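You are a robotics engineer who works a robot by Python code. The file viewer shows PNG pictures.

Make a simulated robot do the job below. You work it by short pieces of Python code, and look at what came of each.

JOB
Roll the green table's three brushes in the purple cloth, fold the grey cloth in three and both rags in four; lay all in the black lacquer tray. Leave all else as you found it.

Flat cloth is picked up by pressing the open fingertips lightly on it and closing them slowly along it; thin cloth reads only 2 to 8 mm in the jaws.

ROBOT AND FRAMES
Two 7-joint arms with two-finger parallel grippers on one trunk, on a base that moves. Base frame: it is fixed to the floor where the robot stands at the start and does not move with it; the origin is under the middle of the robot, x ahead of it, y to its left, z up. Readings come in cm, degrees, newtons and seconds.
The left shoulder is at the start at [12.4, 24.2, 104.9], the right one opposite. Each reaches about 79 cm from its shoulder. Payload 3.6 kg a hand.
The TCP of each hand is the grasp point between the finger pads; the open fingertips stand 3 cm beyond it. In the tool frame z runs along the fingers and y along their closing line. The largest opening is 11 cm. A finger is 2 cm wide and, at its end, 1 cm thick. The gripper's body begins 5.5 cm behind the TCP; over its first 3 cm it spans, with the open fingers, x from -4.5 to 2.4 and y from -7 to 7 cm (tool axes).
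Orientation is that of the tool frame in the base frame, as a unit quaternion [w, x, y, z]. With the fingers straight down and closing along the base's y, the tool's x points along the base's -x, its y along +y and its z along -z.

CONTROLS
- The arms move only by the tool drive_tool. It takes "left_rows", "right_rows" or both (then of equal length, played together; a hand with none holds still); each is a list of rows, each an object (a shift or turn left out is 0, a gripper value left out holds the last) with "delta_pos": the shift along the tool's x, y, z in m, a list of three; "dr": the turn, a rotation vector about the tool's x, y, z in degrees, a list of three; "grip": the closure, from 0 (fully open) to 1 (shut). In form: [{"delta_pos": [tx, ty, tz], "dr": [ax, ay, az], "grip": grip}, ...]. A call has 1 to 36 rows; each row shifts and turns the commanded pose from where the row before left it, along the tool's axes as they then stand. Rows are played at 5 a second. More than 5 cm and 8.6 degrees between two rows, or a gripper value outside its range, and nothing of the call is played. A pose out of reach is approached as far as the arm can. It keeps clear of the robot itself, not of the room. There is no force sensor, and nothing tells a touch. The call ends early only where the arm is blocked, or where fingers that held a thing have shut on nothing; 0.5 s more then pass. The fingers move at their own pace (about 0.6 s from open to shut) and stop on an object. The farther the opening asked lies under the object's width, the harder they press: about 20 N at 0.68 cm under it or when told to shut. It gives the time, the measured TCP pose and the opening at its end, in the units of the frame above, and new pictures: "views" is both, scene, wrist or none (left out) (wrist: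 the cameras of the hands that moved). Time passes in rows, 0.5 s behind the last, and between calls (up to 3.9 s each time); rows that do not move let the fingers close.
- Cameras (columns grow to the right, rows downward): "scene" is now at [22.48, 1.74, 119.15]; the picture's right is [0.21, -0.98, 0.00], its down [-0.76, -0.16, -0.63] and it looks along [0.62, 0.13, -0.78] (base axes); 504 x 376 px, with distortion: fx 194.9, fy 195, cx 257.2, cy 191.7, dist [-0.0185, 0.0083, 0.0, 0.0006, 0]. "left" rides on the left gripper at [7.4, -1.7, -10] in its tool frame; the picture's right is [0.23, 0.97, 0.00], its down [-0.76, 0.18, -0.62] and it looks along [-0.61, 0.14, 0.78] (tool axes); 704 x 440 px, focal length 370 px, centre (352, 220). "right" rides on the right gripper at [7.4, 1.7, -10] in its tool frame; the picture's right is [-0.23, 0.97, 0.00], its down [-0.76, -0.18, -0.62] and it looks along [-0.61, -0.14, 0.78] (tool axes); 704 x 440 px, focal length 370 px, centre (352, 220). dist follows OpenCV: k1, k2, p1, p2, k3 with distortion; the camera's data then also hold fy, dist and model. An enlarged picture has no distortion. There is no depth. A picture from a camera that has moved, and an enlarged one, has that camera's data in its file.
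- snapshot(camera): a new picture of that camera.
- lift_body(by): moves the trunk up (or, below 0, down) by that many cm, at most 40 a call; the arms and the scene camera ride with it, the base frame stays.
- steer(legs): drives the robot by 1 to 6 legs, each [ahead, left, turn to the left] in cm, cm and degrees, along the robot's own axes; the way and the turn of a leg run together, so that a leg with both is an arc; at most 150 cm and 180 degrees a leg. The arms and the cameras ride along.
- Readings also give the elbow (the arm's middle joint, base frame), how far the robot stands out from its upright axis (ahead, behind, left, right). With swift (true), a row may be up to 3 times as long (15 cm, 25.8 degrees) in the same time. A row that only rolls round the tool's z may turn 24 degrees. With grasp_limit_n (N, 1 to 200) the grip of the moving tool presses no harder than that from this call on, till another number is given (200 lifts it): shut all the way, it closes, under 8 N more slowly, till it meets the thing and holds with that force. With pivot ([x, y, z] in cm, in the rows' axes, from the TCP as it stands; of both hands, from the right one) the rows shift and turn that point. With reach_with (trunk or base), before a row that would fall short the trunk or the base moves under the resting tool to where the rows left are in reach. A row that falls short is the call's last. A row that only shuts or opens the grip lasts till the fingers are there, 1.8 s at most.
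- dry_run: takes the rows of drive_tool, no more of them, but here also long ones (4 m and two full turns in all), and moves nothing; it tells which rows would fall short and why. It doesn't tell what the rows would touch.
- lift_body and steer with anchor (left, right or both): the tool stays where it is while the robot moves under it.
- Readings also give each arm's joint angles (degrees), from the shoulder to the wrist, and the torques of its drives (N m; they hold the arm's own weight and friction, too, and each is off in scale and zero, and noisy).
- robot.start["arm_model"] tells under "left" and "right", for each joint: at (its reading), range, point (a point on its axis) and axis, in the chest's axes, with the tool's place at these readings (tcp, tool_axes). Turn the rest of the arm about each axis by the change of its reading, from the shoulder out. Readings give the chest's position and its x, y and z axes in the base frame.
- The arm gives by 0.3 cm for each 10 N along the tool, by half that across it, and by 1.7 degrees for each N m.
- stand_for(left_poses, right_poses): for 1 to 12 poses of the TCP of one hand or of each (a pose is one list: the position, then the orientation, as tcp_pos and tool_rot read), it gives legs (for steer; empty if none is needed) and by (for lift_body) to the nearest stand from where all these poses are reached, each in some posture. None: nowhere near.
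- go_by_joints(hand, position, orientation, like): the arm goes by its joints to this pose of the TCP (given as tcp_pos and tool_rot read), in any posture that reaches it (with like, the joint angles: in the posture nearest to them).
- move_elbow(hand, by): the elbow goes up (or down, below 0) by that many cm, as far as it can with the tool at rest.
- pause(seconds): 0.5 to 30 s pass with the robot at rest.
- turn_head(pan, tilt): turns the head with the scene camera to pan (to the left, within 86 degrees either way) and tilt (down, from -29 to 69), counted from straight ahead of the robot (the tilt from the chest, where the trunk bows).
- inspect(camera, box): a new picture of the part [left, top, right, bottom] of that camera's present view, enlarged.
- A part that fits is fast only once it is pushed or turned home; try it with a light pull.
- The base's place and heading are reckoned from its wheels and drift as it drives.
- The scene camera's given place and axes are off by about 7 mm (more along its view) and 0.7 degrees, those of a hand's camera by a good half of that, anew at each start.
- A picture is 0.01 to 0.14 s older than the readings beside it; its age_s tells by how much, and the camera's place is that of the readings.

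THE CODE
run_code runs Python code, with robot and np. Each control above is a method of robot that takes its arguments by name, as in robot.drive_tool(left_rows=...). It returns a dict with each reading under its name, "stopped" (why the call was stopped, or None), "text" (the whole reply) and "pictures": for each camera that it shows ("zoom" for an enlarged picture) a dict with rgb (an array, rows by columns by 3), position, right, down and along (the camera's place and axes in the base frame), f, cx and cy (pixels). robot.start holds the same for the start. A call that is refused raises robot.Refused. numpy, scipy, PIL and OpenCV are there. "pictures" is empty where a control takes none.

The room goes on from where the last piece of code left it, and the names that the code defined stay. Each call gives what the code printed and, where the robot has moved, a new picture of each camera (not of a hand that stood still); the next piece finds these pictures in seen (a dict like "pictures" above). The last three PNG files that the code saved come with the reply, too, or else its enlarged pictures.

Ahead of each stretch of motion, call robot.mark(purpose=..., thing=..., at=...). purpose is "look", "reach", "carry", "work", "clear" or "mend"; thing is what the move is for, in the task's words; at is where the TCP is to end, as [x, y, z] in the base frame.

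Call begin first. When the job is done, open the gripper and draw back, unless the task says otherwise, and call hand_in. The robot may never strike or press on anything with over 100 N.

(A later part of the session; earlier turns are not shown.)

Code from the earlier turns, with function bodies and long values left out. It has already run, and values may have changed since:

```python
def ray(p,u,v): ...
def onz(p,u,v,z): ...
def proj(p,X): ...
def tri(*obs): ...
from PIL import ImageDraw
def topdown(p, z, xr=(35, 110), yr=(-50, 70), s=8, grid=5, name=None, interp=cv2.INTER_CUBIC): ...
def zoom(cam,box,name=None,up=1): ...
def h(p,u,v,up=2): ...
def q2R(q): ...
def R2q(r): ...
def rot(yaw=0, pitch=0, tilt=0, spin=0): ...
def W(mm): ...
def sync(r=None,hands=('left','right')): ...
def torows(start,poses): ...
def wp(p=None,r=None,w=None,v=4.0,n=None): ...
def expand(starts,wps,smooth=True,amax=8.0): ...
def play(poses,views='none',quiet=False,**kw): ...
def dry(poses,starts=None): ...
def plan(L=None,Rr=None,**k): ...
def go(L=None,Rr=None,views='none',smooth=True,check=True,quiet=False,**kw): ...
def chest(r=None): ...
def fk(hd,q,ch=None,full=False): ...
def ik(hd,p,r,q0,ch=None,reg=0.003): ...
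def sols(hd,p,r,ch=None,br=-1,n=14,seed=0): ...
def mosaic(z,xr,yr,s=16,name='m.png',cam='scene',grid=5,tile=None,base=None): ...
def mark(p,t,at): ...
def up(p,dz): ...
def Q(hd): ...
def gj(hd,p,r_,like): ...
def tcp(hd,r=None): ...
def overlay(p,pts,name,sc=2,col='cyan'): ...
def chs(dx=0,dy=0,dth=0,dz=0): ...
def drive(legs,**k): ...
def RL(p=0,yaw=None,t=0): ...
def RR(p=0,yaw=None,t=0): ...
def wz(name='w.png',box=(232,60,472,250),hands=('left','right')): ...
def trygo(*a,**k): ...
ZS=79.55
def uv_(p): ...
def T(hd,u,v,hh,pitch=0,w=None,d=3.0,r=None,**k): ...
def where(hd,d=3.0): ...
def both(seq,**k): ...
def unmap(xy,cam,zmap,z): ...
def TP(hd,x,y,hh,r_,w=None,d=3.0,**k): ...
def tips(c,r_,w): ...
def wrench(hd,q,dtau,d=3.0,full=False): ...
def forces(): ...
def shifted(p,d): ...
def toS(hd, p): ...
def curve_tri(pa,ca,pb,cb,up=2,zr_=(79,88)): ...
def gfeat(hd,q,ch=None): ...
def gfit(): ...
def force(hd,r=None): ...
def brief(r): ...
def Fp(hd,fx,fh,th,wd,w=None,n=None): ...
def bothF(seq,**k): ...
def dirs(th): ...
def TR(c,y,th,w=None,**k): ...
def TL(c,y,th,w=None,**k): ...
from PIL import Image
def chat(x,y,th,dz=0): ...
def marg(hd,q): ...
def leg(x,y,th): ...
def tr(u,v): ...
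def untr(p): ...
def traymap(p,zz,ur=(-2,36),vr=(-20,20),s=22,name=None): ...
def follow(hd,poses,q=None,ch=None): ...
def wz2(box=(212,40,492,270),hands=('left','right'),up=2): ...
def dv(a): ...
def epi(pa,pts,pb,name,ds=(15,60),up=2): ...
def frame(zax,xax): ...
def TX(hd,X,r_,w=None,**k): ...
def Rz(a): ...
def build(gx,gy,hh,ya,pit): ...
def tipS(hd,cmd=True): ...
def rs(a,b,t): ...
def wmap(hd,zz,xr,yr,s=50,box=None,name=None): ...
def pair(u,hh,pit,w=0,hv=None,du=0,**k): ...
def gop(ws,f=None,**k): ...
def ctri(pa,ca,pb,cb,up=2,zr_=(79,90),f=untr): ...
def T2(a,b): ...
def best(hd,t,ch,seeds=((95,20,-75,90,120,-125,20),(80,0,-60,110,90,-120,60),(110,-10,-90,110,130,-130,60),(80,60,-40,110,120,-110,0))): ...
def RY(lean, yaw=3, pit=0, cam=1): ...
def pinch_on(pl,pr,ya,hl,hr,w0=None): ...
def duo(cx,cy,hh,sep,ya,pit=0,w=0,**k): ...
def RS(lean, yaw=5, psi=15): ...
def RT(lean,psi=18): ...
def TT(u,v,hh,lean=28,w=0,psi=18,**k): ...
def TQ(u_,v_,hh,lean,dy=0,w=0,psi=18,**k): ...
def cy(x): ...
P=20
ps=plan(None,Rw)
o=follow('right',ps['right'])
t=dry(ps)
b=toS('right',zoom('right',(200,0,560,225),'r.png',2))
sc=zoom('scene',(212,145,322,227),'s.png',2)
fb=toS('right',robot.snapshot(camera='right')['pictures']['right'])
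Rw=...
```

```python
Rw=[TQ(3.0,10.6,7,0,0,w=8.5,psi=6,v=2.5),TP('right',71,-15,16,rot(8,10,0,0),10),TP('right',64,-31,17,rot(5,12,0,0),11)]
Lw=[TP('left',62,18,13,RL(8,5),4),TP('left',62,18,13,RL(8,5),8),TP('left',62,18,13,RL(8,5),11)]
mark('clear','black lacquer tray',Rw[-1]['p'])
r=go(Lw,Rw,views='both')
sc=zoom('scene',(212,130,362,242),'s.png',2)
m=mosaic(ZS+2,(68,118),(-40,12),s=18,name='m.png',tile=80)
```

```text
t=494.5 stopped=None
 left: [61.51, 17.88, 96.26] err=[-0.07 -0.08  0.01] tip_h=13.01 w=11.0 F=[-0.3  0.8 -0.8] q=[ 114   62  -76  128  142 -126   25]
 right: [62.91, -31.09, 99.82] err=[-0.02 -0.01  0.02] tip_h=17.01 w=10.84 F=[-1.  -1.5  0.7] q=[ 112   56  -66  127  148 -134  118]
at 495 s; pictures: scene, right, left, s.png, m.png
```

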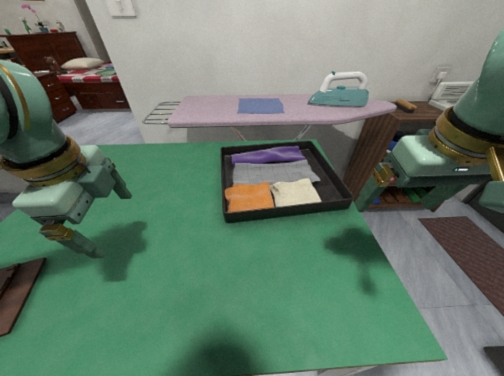

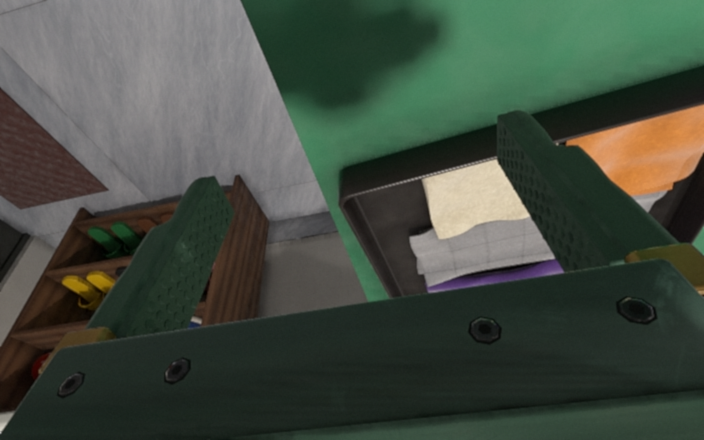

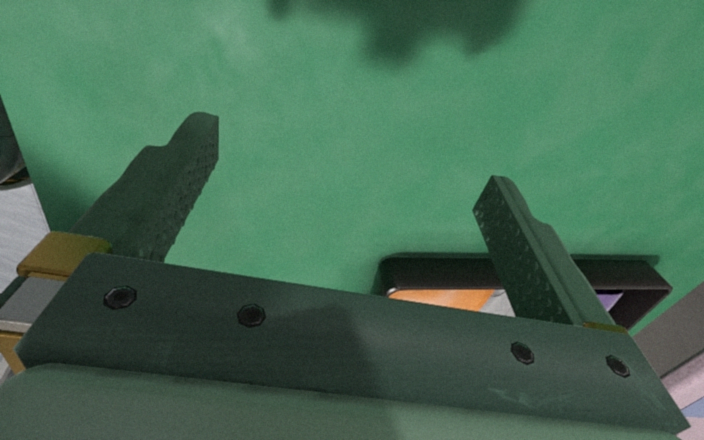

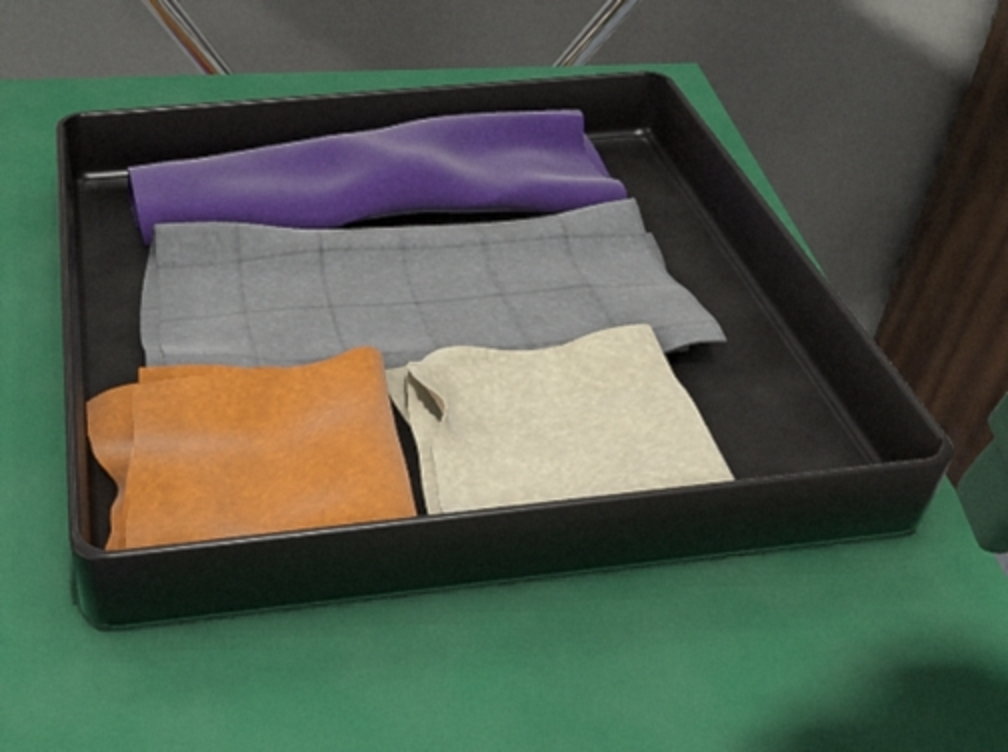

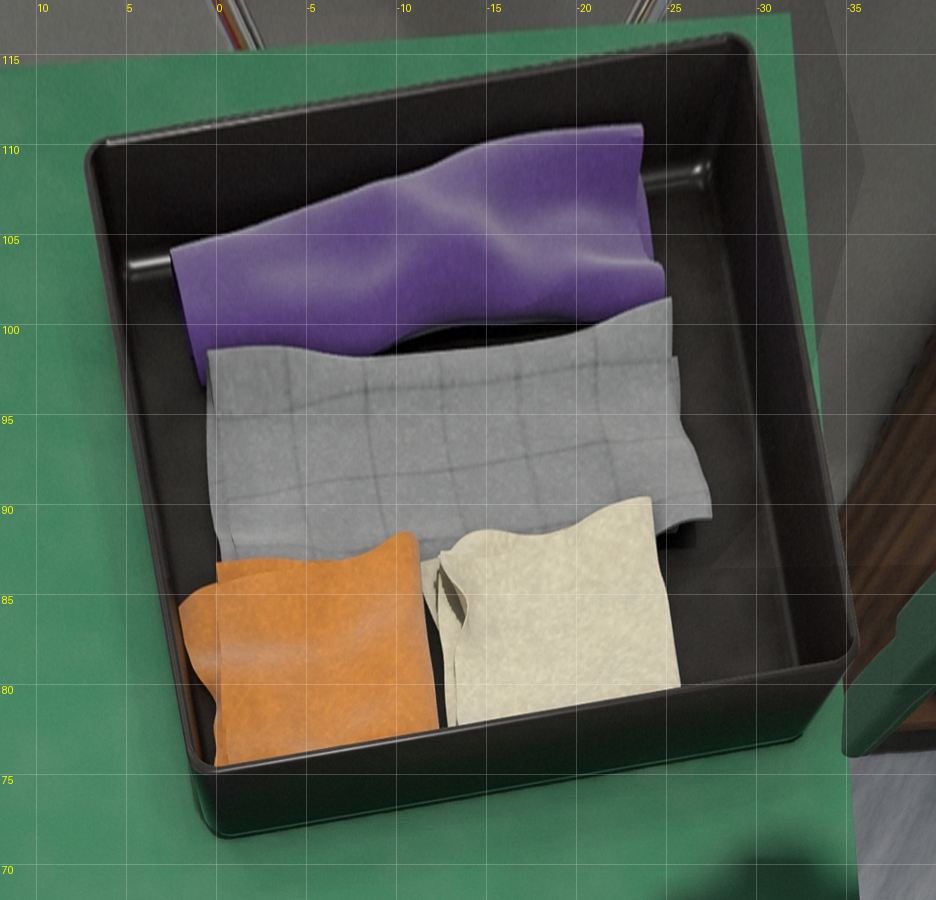

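```python
p0=robot.start['pictures']['scene'];p1=robot.snapshot(camera='scene')['pictures']['scene']
def td(p,z): return topdown(p,z,(35,125),(-48,65),6)
def grid(im):
    I=Image.fromarray(im);d=ImageDraw.Draw(I,'RGBA')
    for x in range(40,125,10): d.line([(0,(125-x)*6),(I.width,(125-x)*6)],fill=(255,255,255,70));d.text((2,(125-x)*6),str(x),fill='yellow')
    for y in range(-40,65,10): d.line([((65-y)*6,0),((65-y)*6,I.height)],fill=(255,255,255,70));d.text(((65-y)*6,2),str(y),fill='yellow')
    return np.array(I)
Image.fromarray(np.vstack([np.hstack([grid(td(p0,z)),grid(td(p1,z))]) for z in (83.6,ZS+0.5)])).save('m.png')
```

```text
at 495 s; pictures: m.png
```

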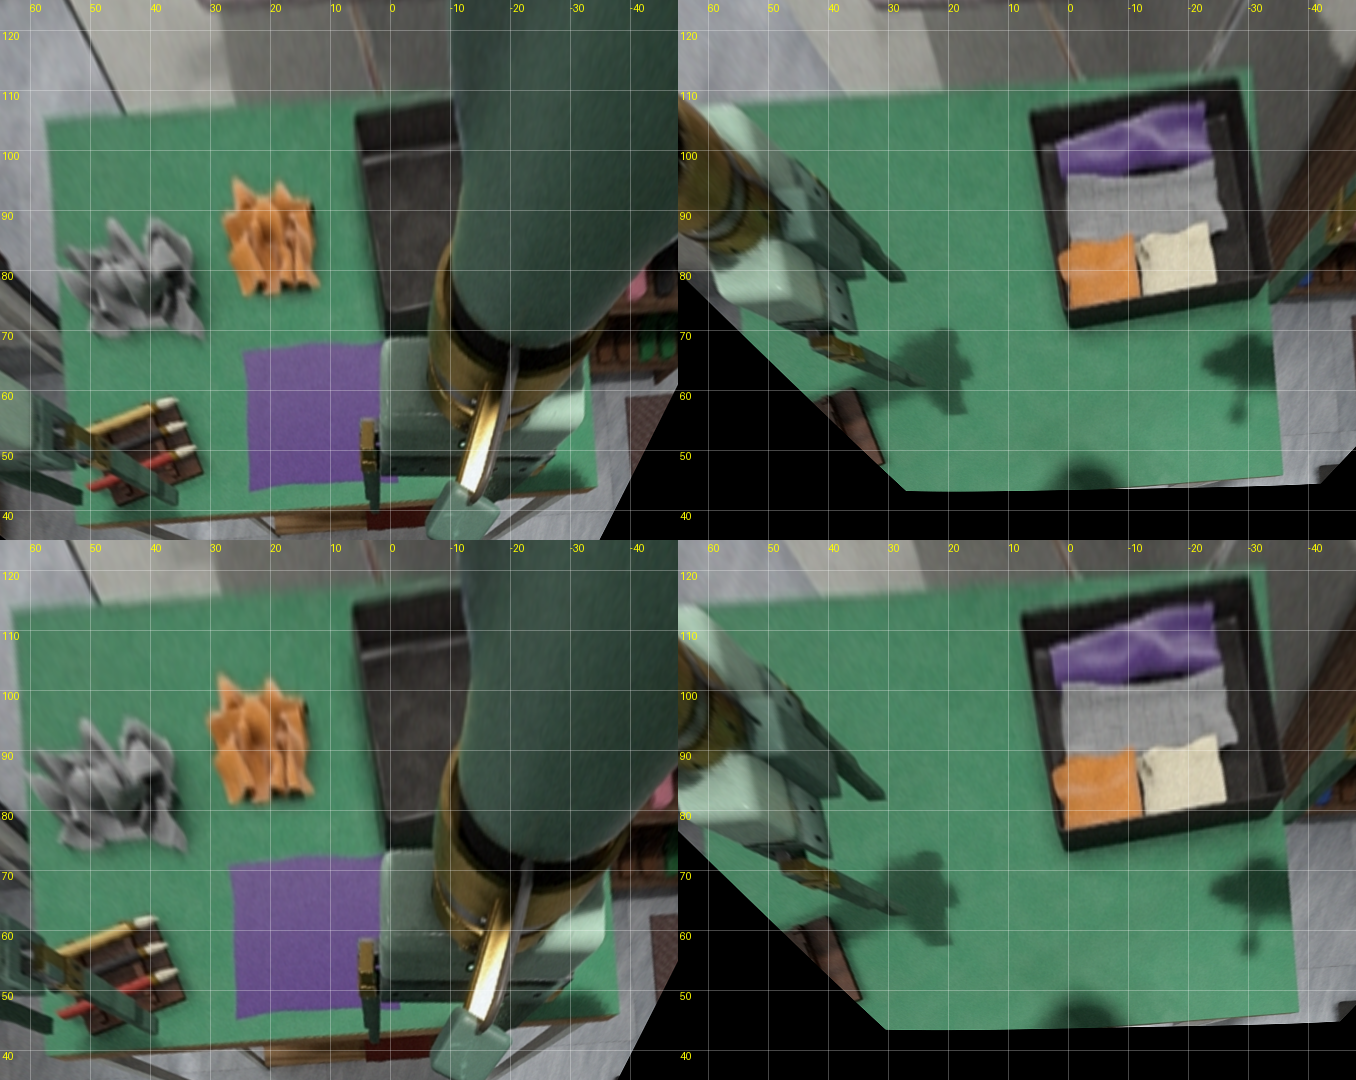

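Request:
hand_in()

```text
Handed in.
```

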